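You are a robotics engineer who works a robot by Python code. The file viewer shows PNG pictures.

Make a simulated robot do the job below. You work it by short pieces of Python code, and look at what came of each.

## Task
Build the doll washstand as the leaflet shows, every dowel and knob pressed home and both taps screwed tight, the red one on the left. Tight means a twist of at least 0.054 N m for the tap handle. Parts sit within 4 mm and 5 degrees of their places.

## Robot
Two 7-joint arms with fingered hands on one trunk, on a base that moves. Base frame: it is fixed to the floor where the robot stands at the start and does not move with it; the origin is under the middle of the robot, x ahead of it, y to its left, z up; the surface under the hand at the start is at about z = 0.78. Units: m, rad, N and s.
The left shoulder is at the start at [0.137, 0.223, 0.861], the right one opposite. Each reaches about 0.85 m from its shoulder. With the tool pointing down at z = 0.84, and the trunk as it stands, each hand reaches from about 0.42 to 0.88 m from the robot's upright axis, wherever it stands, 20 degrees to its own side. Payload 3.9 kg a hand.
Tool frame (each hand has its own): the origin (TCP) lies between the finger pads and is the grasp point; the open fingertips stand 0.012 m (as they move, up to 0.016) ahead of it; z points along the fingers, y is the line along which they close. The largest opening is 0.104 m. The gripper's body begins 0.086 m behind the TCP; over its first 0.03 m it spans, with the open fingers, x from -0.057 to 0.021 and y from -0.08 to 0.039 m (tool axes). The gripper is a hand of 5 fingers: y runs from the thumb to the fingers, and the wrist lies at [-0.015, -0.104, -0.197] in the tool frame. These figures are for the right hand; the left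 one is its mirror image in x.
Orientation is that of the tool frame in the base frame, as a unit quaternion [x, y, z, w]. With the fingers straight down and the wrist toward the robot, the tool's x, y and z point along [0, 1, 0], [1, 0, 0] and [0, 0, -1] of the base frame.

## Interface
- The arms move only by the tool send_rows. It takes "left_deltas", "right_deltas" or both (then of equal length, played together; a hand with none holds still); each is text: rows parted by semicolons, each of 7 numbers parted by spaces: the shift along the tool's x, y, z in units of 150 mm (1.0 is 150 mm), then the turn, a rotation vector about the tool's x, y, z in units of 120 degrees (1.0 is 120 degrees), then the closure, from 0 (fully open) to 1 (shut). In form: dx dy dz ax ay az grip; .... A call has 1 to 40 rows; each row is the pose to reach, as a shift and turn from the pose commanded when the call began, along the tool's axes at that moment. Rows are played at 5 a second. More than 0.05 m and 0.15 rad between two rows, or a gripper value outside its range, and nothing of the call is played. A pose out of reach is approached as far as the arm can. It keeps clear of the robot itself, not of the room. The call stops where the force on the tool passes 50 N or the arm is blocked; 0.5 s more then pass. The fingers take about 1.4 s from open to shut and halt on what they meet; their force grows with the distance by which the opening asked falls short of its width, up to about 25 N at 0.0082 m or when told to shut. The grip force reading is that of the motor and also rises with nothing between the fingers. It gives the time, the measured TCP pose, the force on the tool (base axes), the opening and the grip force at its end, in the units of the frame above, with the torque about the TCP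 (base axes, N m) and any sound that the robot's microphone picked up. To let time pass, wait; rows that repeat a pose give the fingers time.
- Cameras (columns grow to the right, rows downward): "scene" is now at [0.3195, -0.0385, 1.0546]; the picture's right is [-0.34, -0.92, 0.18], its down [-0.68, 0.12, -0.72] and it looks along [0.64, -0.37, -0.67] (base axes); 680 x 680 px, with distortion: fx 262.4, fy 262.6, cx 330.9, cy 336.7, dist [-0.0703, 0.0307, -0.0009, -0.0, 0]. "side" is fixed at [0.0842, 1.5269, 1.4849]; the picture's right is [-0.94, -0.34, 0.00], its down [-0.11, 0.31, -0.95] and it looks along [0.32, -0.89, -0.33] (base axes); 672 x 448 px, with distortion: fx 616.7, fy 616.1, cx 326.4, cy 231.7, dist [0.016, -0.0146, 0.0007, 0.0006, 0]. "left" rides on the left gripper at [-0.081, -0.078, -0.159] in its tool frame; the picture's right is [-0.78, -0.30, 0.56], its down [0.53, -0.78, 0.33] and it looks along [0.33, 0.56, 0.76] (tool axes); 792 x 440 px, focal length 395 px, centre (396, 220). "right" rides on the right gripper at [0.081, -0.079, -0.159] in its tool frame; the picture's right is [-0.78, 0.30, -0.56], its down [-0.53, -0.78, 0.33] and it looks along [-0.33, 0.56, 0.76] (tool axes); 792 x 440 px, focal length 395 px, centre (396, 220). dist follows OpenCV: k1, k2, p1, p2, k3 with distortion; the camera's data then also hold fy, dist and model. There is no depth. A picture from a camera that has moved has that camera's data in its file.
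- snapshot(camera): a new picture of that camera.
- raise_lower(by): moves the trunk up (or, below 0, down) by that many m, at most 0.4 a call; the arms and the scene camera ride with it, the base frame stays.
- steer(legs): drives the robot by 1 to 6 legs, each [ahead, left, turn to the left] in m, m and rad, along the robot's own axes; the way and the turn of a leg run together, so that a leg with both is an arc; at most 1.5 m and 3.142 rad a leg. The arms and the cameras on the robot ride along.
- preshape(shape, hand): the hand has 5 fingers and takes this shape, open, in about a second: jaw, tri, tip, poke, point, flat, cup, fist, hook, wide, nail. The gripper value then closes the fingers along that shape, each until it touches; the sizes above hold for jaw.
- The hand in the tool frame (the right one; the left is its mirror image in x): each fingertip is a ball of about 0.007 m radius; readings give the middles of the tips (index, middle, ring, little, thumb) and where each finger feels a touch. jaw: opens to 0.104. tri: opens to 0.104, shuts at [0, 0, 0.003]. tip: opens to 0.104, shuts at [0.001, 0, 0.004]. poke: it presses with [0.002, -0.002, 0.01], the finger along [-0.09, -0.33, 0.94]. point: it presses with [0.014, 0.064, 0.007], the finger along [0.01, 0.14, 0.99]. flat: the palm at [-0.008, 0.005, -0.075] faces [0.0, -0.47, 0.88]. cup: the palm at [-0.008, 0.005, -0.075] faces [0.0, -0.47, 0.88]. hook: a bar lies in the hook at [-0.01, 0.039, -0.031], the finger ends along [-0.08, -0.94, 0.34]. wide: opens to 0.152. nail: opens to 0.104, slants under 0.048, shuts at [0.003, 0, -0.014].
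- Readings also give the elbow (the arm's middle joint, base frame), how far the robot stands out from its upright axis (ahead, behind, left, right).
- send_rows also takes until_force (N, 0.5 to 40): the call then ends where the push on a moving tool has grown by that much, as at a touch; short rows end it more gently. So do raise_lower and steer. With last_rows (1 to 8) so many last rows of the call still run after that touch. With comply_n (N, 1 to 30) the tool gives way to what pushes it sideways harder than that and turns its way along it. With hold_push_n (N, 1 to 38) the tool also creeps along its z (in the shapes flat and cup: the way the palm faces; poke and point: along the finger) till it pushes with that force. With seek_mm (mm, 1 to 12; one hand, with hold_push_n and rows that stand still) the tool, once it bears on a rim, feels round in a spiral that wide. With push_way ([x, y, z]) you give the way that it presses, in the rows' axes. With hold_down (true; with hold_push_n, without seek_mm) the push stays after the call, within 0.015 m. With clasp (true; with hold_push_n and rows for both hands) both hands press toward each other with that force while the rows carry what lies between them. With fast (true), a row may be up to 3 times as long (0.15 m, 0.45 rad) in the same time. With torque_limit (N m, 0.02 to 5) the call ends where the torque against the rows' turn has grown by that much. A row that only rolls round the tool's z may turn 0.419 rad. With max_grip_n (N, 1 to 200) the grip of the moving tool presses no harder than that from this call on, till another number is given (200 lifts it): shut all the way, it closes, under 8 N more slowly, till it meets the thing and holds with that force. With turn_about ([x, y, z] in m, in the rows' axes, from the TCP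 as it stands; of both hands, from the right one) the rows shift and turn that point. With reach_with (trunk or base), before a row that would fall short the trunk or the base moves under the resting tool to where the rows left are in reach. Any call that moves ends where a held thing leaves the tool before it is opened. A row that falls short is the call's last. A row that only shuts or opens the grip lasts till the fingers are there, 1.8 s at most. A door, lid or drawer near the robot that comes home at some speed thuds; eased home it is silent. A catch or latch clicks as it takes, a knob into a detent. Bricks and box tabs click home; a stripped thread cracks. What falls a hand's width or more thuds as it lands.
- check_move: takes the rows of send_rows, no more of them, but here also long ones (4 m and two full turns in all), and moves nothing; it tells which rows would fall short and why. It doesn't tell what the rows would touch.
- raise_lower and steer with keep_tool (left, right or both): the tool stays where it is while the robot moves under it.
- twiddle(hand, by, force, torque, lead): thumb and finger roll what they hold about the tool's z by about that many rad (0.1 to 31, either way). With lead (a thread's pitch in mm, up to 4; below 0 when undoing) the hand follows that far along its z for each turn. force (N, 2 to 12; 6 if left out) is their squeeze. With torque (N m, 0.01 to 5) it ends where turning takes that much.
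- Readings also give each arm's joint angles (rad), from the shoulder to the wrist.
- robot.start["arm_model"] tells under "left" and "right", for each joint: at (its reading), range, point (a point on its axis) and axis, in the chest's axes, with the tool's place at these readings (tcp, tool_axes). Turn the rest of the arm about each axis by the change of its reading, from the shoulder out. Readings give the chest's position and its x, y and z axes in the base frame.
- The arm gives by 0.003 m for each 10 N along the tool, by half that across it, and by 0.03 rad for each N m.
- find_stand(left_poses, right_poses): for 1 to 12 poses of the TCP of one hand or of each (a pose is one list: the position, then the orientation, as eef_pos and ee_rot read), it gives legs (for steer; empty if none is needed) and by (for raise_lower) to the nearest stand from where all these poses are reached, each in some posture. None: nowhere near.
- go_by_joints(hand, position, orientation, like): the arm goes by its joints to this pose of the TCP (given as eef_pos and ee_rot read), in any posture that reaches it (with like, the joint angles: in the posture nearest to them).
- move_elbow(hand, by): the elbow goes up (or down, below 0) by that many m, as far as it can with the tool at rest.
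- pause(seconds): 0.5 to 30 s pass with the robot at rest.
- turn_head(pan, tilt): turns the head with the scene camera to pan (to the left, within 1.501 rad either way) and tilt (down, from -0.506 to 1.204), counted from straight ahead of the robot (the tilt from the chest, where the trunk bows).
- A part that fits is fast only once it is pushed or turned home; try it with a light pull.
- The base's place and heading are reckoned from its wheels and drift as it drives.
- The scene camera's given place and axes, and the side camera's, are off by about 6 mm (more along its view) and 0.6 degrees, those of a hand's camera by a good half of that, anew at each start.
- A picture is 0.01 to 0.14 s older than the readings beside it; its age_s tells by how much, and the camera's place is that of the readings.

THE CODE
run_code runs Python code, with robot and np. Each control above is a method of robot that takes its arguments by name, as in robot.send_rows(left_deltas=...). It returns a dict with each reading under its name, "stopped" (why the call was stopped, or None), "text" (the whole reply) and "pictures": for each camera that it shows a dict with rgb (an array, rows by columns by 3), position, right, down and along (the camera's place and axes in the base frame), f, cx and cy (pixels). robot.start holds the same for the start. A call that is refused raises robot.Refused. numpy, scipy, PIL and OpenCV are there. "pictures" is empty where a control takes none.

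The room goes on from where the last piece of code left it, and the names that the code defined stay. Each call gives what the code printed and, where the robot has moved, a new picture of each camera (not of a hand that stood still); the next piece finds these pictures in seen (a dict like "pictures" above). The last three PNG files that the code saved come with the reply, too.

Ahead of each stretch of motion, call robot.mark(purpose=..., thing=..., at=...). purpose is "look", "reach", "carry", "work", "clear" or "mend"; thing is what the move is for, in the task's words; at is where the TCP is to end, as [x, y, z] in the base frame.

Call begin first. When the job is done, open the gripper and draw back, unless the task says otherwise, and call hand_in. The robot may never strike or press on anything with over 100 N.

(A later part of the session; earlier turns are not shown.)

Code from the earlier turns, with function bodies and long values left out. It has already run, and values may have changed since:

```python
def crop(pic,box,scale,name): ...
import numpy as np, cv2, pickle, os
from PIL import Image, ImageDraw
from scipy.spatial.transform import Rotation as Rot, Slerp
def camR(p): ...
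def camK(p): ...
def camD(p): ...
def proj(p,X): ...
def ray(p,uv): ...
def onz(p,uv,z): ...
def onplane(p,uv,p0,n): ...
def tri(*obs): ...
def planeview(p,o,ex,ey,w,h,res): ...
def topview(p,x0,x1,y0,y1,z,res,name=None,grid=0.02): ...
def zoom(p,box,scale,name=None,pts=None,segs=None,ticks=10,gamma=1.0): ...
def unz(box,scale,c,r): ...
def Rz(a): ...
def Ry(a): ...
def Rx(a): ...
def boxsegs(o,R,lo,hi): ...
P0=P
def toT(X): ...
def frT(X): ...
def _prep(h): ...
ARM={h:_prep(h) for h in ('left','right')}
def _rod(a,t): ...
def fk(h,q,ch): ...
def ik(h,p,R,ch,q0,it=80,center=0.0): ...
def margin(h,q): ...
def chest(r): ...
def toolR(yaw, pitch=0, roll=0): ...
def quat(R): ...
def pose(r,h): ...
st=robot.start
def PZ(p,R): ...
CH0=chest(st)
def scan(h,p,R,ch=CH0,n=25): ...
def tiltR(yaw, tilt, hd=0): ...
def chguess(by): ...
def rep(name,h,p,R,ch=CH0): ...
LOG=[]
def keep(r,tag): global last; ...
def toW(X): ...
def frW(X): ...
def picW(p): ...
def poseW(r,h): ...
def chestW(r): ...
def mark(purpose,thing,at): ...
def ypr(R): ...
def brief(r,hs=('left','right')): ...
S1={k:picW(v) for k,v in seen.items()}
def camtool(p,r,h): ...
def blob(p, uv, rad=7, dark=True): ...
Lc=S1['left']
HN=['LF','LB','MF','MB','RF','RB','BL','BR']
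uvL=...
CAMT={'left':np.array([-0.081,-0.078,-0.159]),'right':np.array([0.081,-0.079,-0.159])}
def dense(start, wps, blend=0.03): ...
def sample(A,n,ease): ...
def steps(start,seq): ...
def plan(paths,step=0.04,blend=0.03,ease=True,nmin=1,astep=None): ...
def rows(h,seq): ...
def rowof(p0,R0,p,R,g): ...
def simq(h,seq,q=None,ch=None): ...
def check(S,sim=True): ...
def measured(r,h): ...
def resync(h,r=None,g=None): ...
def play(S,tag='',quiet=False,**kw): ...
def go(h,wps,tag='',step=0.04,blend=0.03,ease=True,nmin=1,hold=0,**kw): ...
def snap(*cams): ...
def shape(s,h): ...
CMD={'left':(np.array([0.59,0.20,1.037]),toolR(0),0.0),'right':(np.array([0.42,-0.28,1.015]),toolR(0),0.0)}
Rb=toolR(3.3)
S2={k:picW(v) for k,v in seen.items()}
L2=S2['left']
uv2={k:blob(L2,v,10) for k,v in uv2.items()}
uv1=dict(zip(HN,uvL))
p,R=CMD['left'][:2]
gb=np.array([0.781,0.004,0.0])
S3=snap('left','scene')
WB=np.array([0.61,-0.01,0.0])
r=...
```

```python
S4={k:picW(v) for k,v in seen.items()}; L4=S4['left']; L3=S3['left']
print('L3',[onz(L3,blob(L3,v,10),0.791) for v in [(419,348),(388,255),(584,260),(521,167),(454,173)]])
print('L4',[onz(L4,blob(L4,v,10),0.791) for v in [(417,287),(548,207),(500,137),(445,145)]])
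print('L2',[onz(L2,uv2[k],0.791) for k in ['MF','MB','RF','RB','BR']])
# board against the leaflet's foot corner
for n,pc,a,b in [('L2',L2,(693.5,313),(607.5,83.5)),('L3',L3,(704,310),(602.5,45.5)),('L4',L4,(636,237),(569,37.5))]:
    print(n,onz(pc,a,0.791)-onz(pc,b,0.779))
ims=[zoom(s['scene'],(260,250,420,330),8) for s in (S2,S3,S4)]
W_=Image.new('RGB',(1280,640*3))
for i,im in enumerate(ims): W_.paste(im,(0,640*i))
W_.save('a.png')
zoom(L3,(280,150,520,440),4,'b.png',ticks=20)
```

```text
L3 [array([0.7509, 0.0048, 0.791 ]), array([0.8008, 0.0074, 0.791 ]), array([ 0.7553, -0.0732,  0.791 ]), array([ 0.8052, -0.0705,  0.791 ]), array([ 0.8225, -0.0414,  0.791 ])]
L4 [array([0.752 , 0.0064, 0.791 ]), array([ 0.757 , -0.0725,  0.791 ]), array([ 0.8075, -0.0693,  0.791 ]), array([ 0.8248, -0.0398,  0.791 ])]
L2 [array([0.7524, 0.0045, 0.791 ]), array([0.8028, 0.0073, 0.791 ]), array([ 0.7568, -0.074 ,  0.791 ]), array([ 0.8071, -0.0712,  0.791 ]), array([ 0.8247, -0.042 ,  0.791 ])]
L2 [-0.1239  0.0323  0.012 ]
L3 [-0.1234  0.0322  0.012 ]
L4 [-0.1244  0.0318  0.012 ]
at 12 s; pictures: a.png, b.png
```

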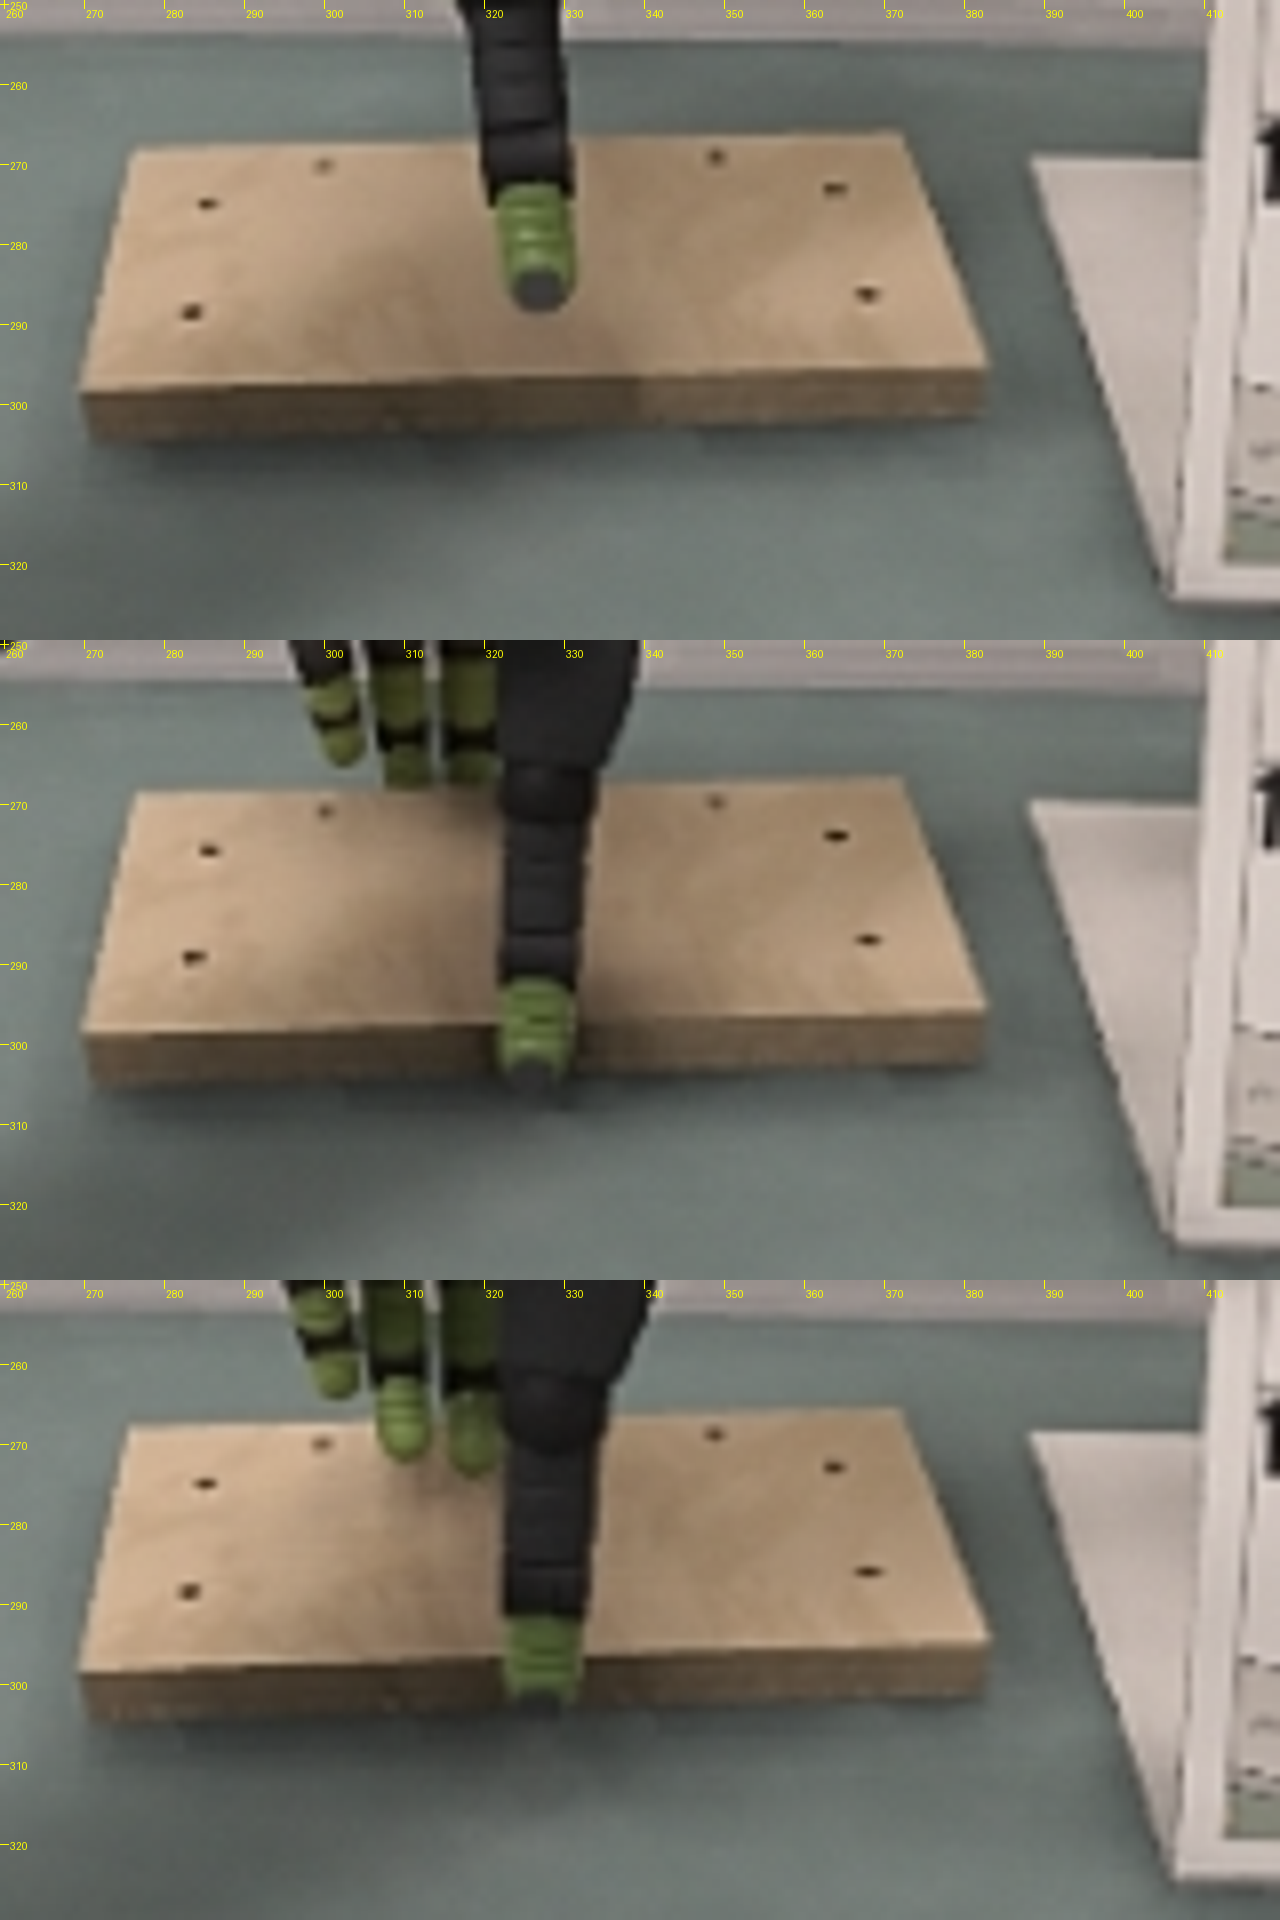

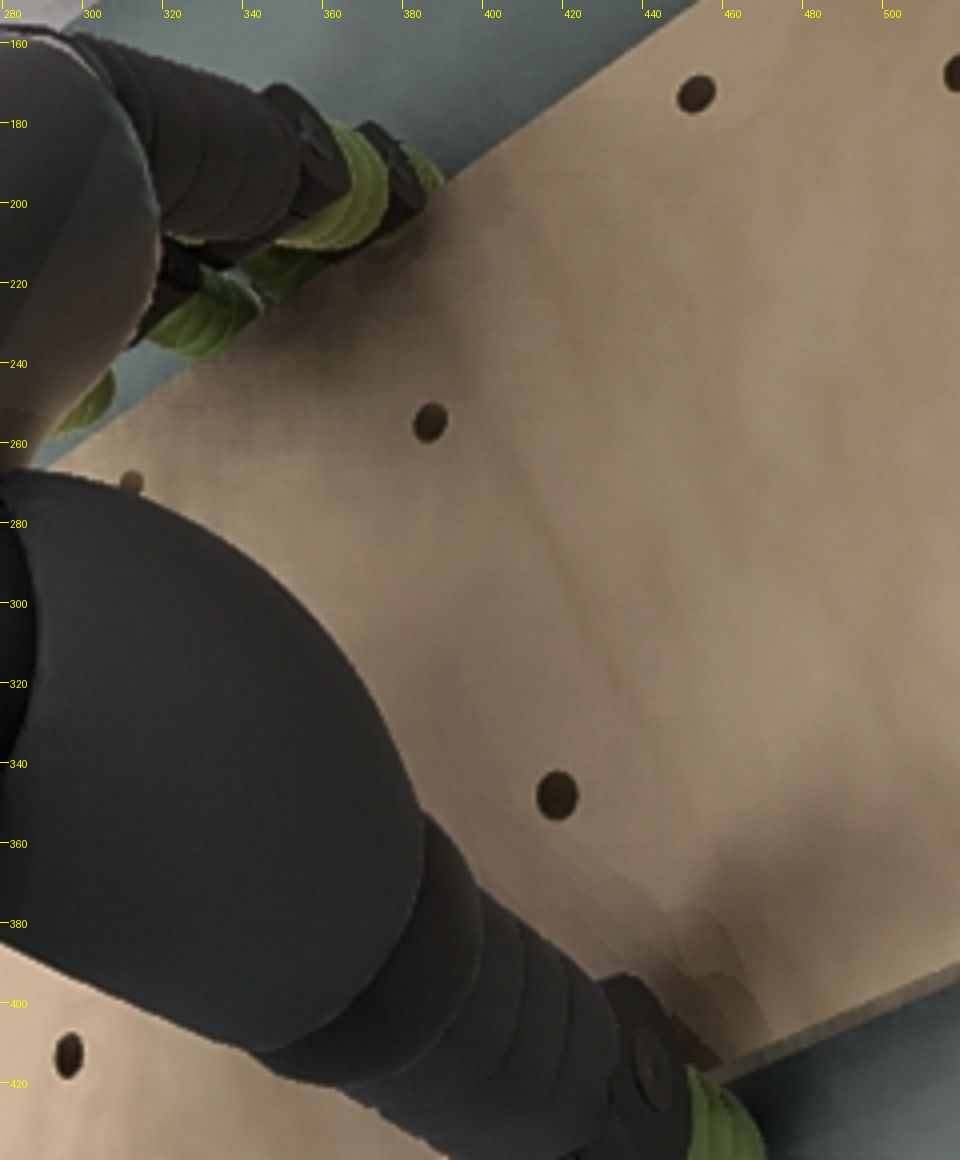

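```python
gb=np.array([0.780,0.004,0.0])
mark('mend','base board',gb+[0,0,0.7885])
r=go('left',[(np.array([0.765,0.004,0.815]),Rb,0.12),(gb+[0,0,0.808],Rb,0.14),(gb+[0,0,0.7885],Rb,0.18)],'board_down2',step=0.012,blend=0.008)
r=go('left',[(None,None,0.32)],'board_grip2',step=1,max_grip_n=8)
mark('carry','base board',WB+[0,0,0.7885])
r=go('left',[(gb+[-0.02,0,0.7885],None,None)],'board_slide1',step=0.005,ease=False,until_force=10)
```

```text
t=14.6 stopped=None
  left [0.7812 0.005  0.7902] yaw 3.21 z [ 0.0066  0.0029 -1.    ] F [ 0.8 -0.9  0.3] M [0.01 0.   0.  ] open 0.1251 gf 0.1 
     q [2.21, 0.054, -1.393, 0.878, 1.077, -1.395, 0.878] elb [0.464 0.221 0.913]
  | left joints allow a turn about the tool's z of: [1.047, -0.524]
  meas-cmd left [1.2 1.  1.7] [ 0.17 -0.38 -0.09]
t=15.7 stopped=None
  left [0.7789 0.0033 0.7892] yaw 3.12 z [ 0.  0. -1.] F [-6.1  0.2  1.8] M [-0.01  0.07 -0.02] open 0.1145 gf 8.3 
     q [2.21, 0.054, -1.393, 0.88, 1.079, -1.396, 0.876] elb [0.464 0.221 0.913]
  | left_mean force: [-2.75, 1.2, 0.76]
  | left_touch: [[-0.0056, 0.0561, -0.0046], [0.0111, 0.0557, 0.0005], [0.0284, 0.0557, -0.0019], -, [0.0004, -0.0565, -0.0051]]
  | right_mean force: [0.05, 0.02, -0.17]
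  | left joints allow a turn about the tool's z of: [1.047, -0.524]
  meas-cmd left [-1.1 -0.7  0.7] [ 0.    0.   -0.18]
t=17.0 stopped=None
  left [0.7622 0.005  0.7906] yaw 3.53 z [ 0.0028  0.0006 -1.    ] F [ 5.3 -0.4  0. ] M [-0.05  0.08  0.08] open 0.1138 gf 7.7 
     q [2.206, 0.112, -1.388, 1.023, 1.066, -1.445, 0.955] elb [0.457 0.24  0.914]
  | left_touch: [[-0.0059, 0.0593, -0.005], [0.0116, 0.0582, 0.0007], [0.0266, 0.0584, -0.003], -, [-0.001, -0.0531, -0.0035]]
  | left joints allow a turn about the tool's z of: [1.222, -0.698]
  meas-cmd left [2.2 1.  2.1] [ 0.03 -0.16  0.23]
at 17 s; pictures: scene, left, side
```

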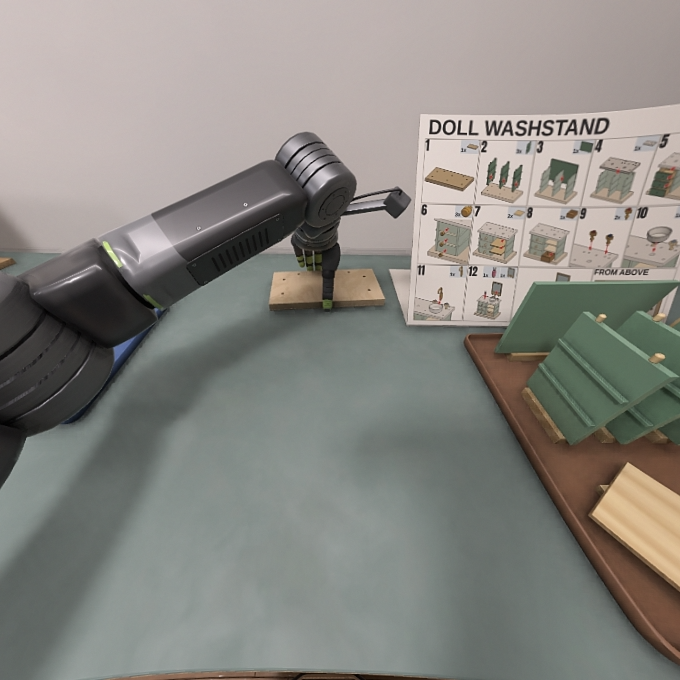

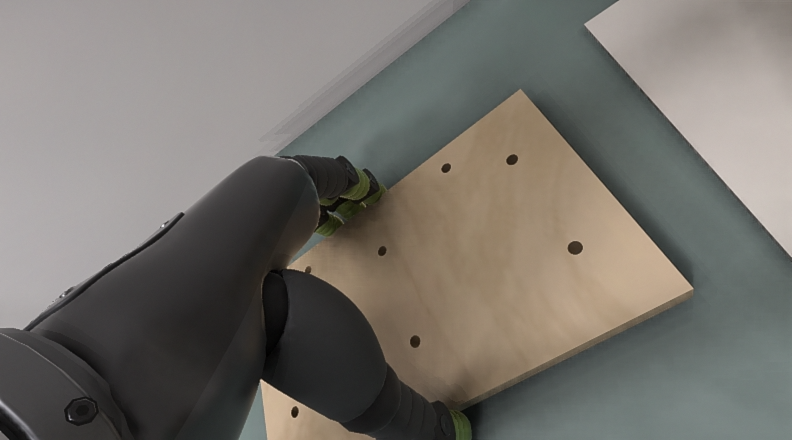

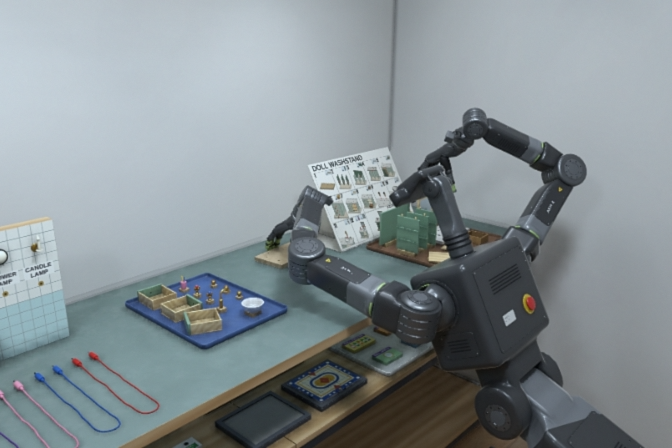

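```python
mark('carry','base board',WB+[0,0,0.7885])
r=go('left',[(WB+[-0.003,0,0.7885],toolR(0),None)],'board_slide2',step=0.016)
```

```text
t=19.8 stopped=None
  left [ 0.6087 -0.0083  0.7915] yaw 0.32 z [ 0.0122 -0.0034 -0.9999] F [4.9 0.2 2. ] M [-0.02 -0.12  0.05] open 0.1129 gf 7.8 
     q [2.208, 0.295, -1.354, 1.73, 1.107, -1.696, 1.36] elb [0.451 0.297 0.917]
  | left_touch: [[-0.0063, 0.0592, -0.004], [0.0106, 0.0576, 0.001], [0.026, 0.0578, -0.0034], -, [0.0003, -0.053, -0.0048]]
  | left joints allow a turn about the tool's z of: [2.618, -1.571]
  meas-cmd left [1.7 1.7 3. ] [-0.2  -0.7   0.32]
at 20 s; pictures: scene, left, side
```

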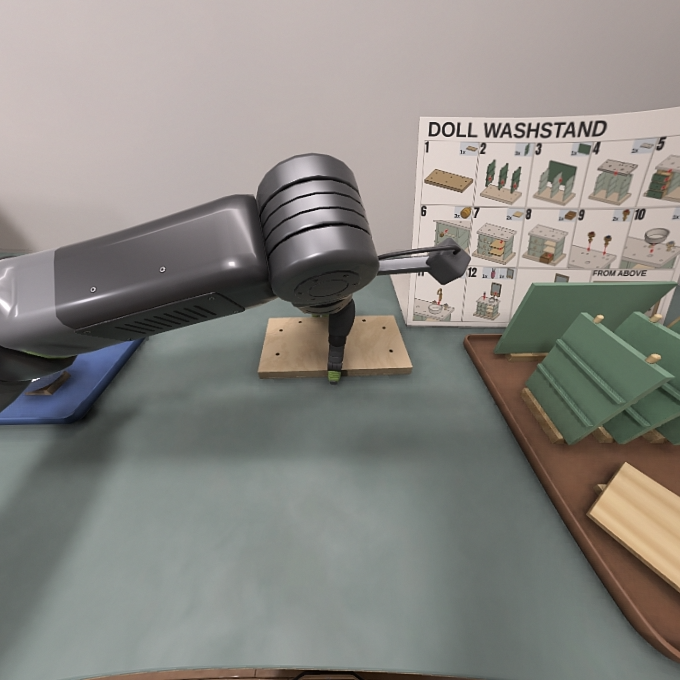

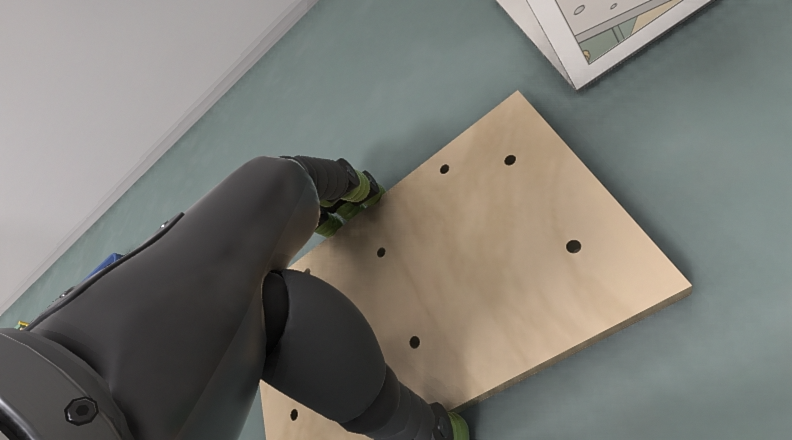

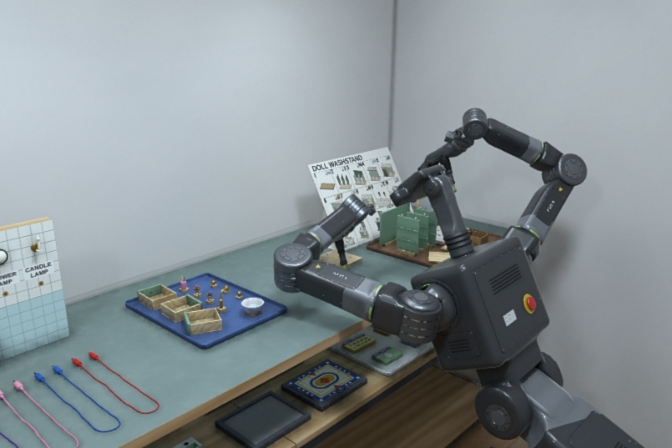

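```python
S5={k:picW(v) for k,v in seen.items()}
mark('clear','base board',WB+[0,0,0.95])
r=go('left',[(WB+[0,0,0.7895],None,0.14)],'board_open',step=1,quiet=True)
r=go('left',[(WB+[0,0,0.80],None,0.12)],'board_open',step=0.012,quiet=True)
r=keep(robot.raise_lower(by=0.16),'raise'); brief(r); print(chestW(r), r['trunk travel left (down, up)'],r['head pan, tilt'])
```

```text
t=23.9 stopped=None
  left [ 0.6112 -0.0093  0.9583] yaw 0.00 z [ 0.0083  0.0016 -1.    ] F [ 0.7 -0.2 -0.2] M [0.01 0.02 0.01] open 0.1333 gf 0.1 
     q [1.58, 0.131, -1.026, 1.401, 0.709, -1.726, 0.967] elb [0.379 0.244 1.024]
  right [ 0.4205 -0.2814  1.1722] yaw 0.07 z [-0.0011  0.0056 -1.    ] F [ 0.   0.  -0.4] M [-0.01 -0.03  0.02] open 0.1037 gf 0.1 
     q [0.166, 2.332, 0.586, 1.845, 2.114, -1.25, 0.635] elb [ 0.068 -0.452  1.294]
(array([ 0.0166, -0.0031,  1.0655]), array([[ 0.9875, -0.0001,  0.1574],
       [ 0.0003,  1.    , -0.0015],
       [-0.1574,  0.0015,  0.9875]])) [-0.183, 0.208] [0.002, 0.25]
at 24 s; pictures: scene, right, left, side
```

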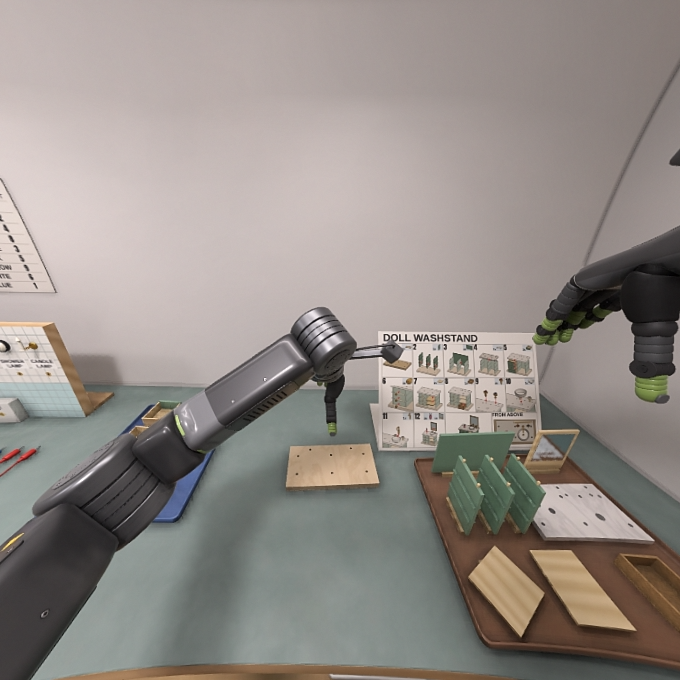

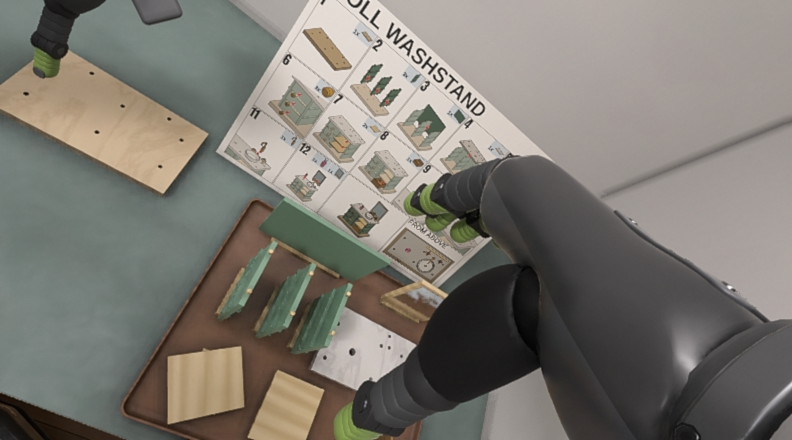

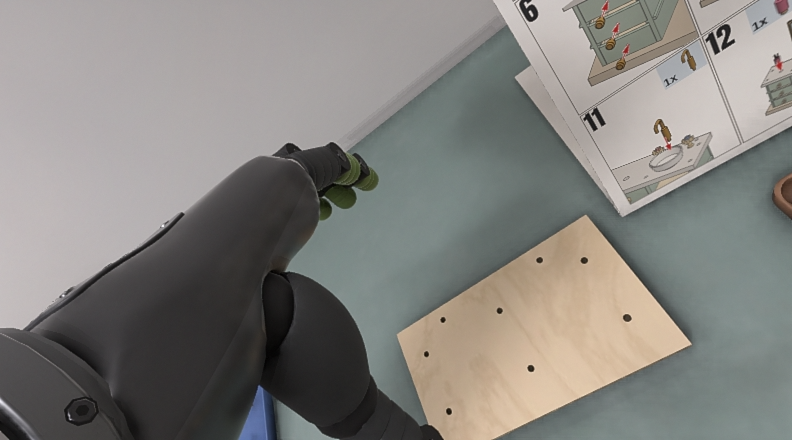

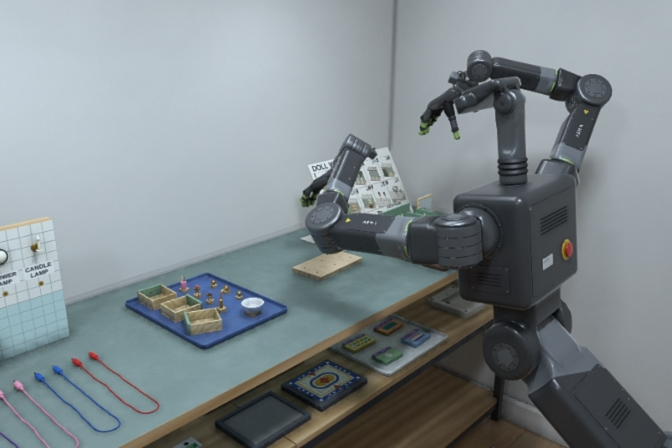

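```python
S6={k:picW(v) for k,v in seen.items()}
CMD['left']=(np.array([0.6105,-0.0097,0.9585]),CMD['left'][1],CMD['left'][2]); CMD['right']=(np.array([0.4205,-0.2805,1.173]),toolR(0),0.0)
for h in ('left','right'): print(S6[h]['position']-CMD[h][1]@CAMT[h])
zoom(S6['right'],(325,185,465,295),10,'a.png')
zoom(S1['right'],(235,125,465,355),6,'b.png')
zoom(S1['scene'],(490,275,680,460),7,'c.png')
m=ARM['right']; 
for j4 in (0.035,0.3,0.5,0.8): 
    q=m['at'].copy(); q[3]=j4; _,_,pts,_=fk('right',q,CH0); print(j4,np.linalg.norm(pts[5]-pts[1]))
```

```text
[ 0.6105 -0.0091  0.9569]
[ 0.4219 -0.2833  1.1732]
0.035 0.6306239779611034
0.3 0.6289324817307511
0.5 0.6203582698756466
0.8 0.5959388649571368
at 24 s; pictures: a.png, b.png, c.png
```

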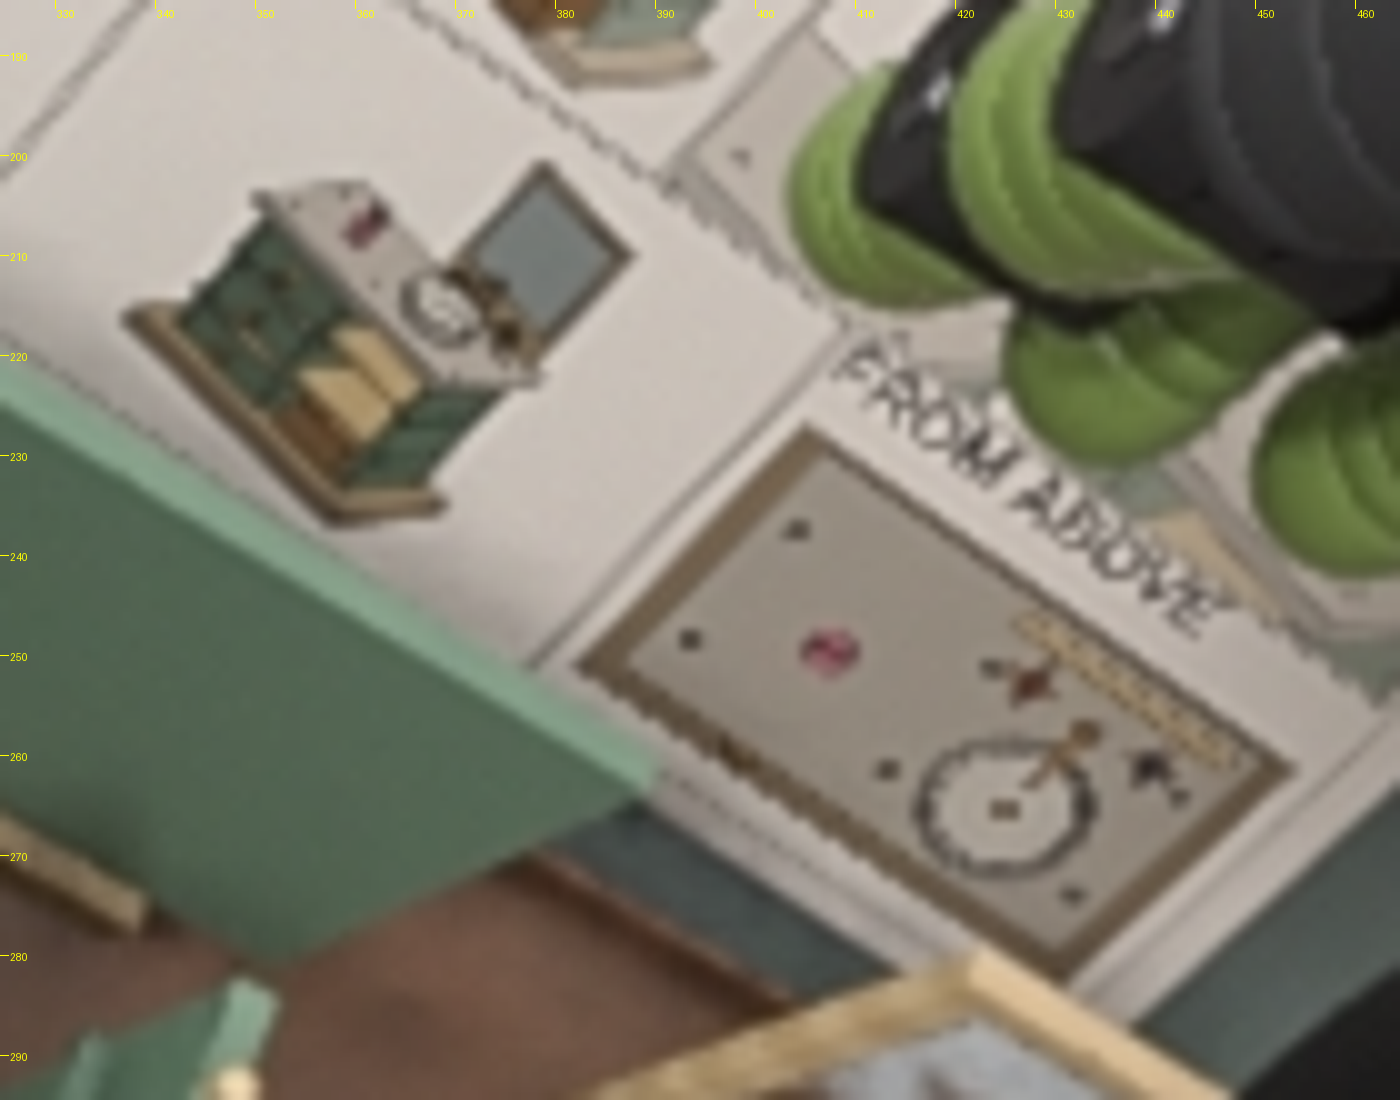

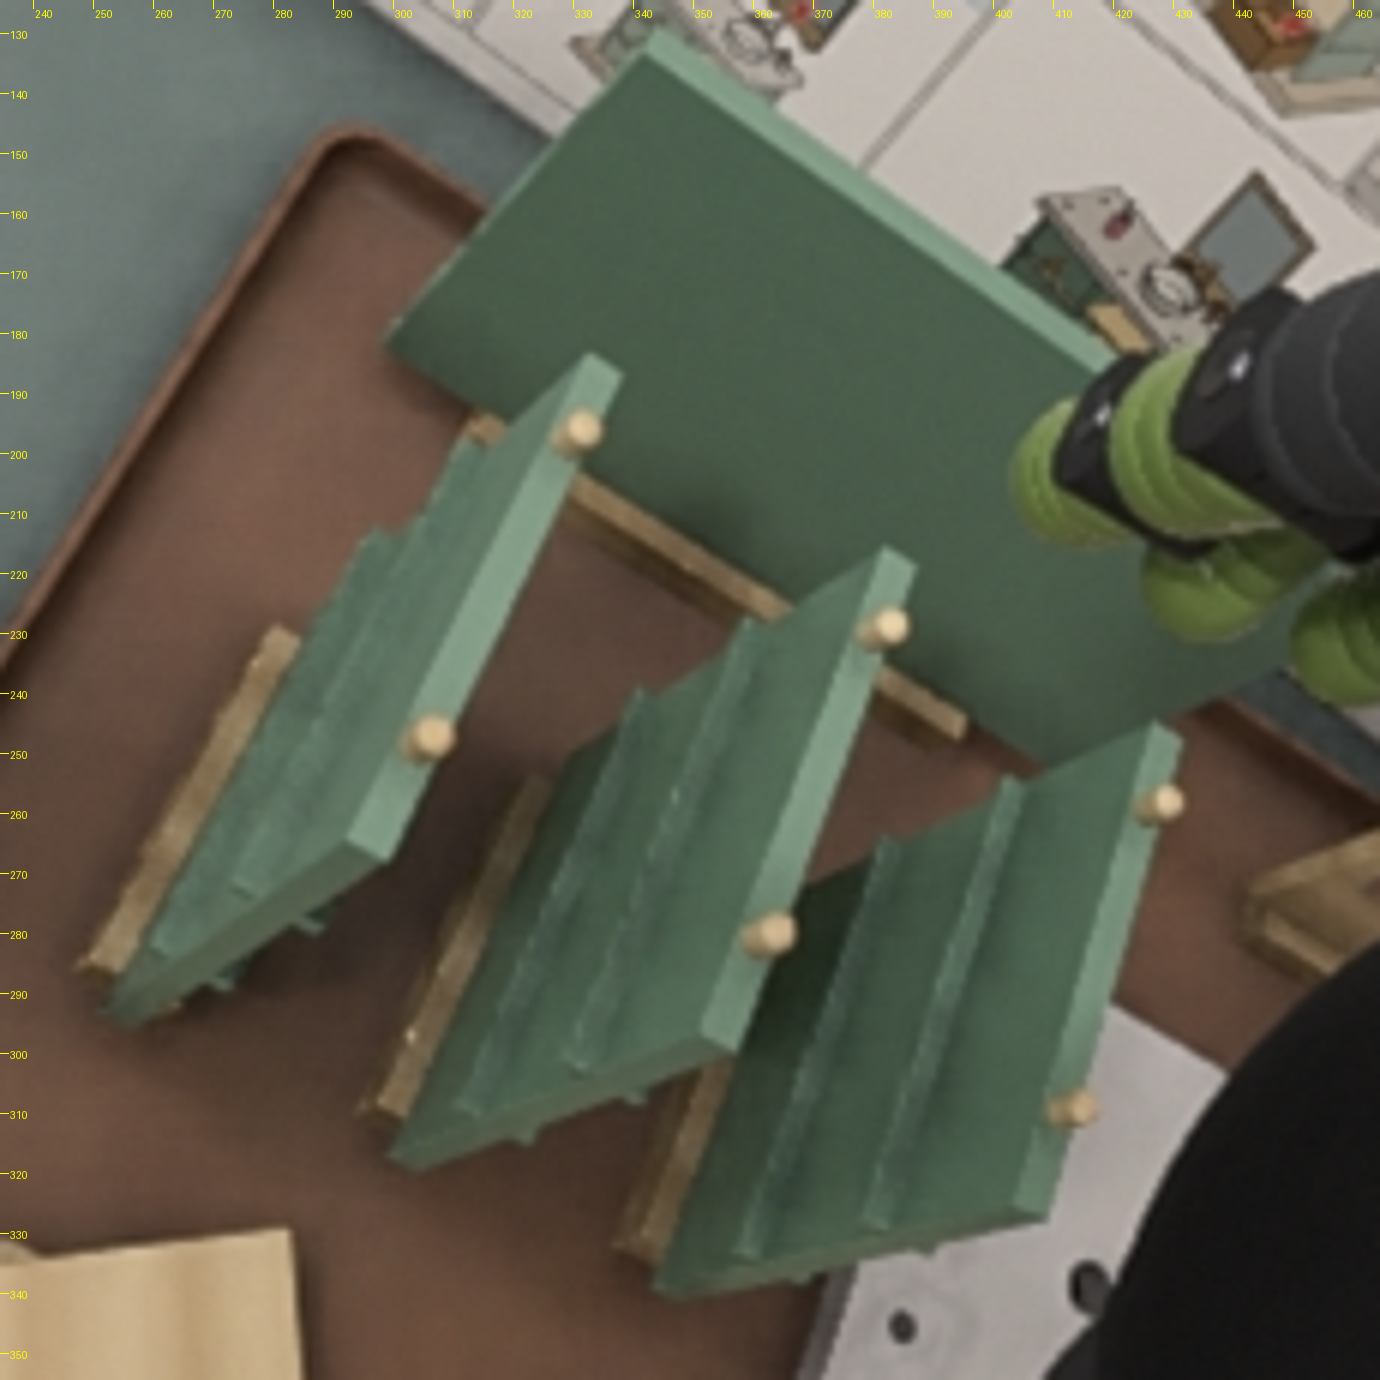

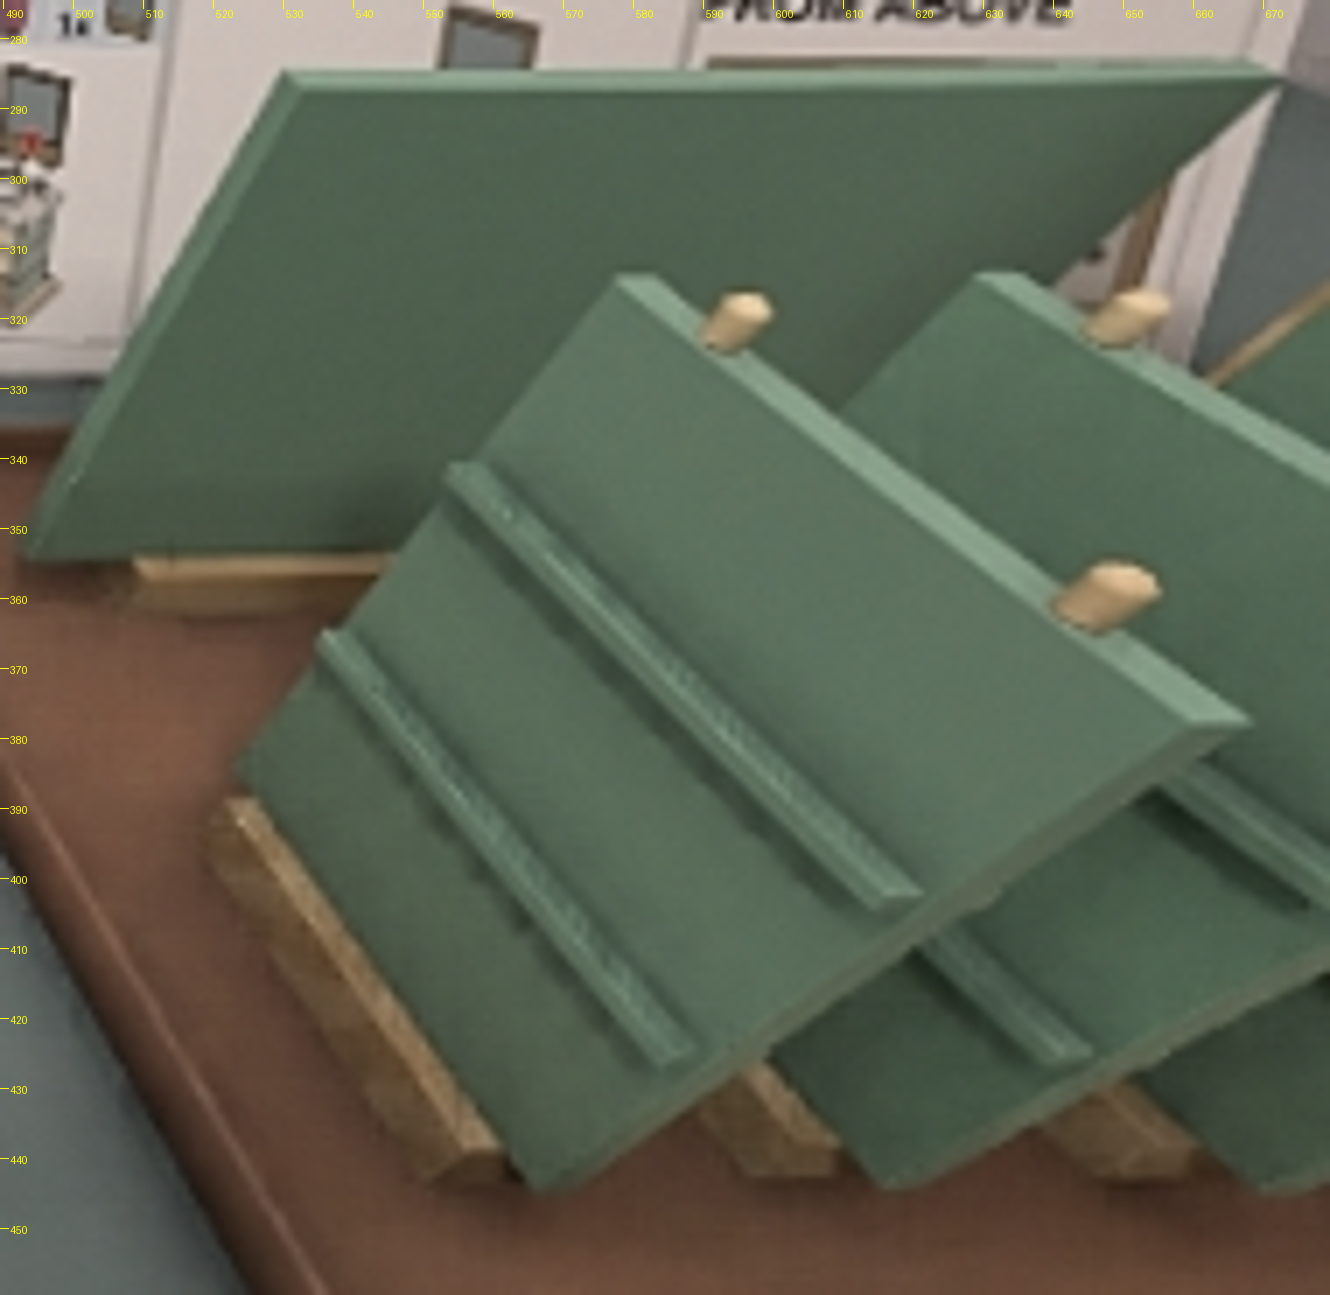

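```python
def tipspx(pic,r,h):
    # project fingertips with the nominal mount
    return proj(nomcam(h),np.array(r[h+'_fingertips']))
# nominal mounts from the mean of the readings
def meanmount(h,pairs):
    Rs=Rot.from_matrix([camR(p)@R for p,R in pairs]).mean().as_matrix(); return Rs
MR={'left':meanmount('left',[(P0['left'],toolR(0)),(S1['left'],toolR(0)),(S2['left'],Rb),(S6['left'],toolR(0))]),
    'right':meanmount('right',[(P0['right'],toolR(0)),(S1['right'],toolR(0)),(S6['right'],toolR(0))])}
print(MR)
def nomcam(h): return dict(position=CAMT[h],right=MR[h][0],down=MR[h][1],along=MR[h][2],f=395.,cx=396.,cy=220.)
print(tipspx(None,st,'right')); print(tipspx(None,st,'left'))
zoom(P0['right'],(320,170,500,440),5,'a.png',pts=tipspx(None,st,'right'),gamma=0.7)
zoom(S4['left'],(280,160,480,440),5,'b.png',pts=tipspx(None,LOG[[l['tag'] for l in LOG].index('board_carry')],'left'),gamma=0.7)
```

```text
{'left': array([[-0.7753, -0.2966,  0.5576],
       [ 0.5358, -0.7763,  0.332 ],
       [ 0.3344,  0.5562,  0.7608]]), 'right': array([[-0.7764,  0.2973, -0.5557],
       [-0.535 , -0.7769,  0.3318],
       [-0.3331,  0.555 ,  0.7623]])}
[[411.9296 198.2277]
 [433.5311 213.2113]
 [459.6788 226.5703]
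 [500.1186 232.1586]
 [344.8517 419.1194]]
[[380.8348 199.5883]
 [359.6648 214.6874]
 [333.5394 226.704 ]
 [293.8303 235.2184]
 [449.3595 420.8699]]
at 24 s; pictures: a.png, b.png
```

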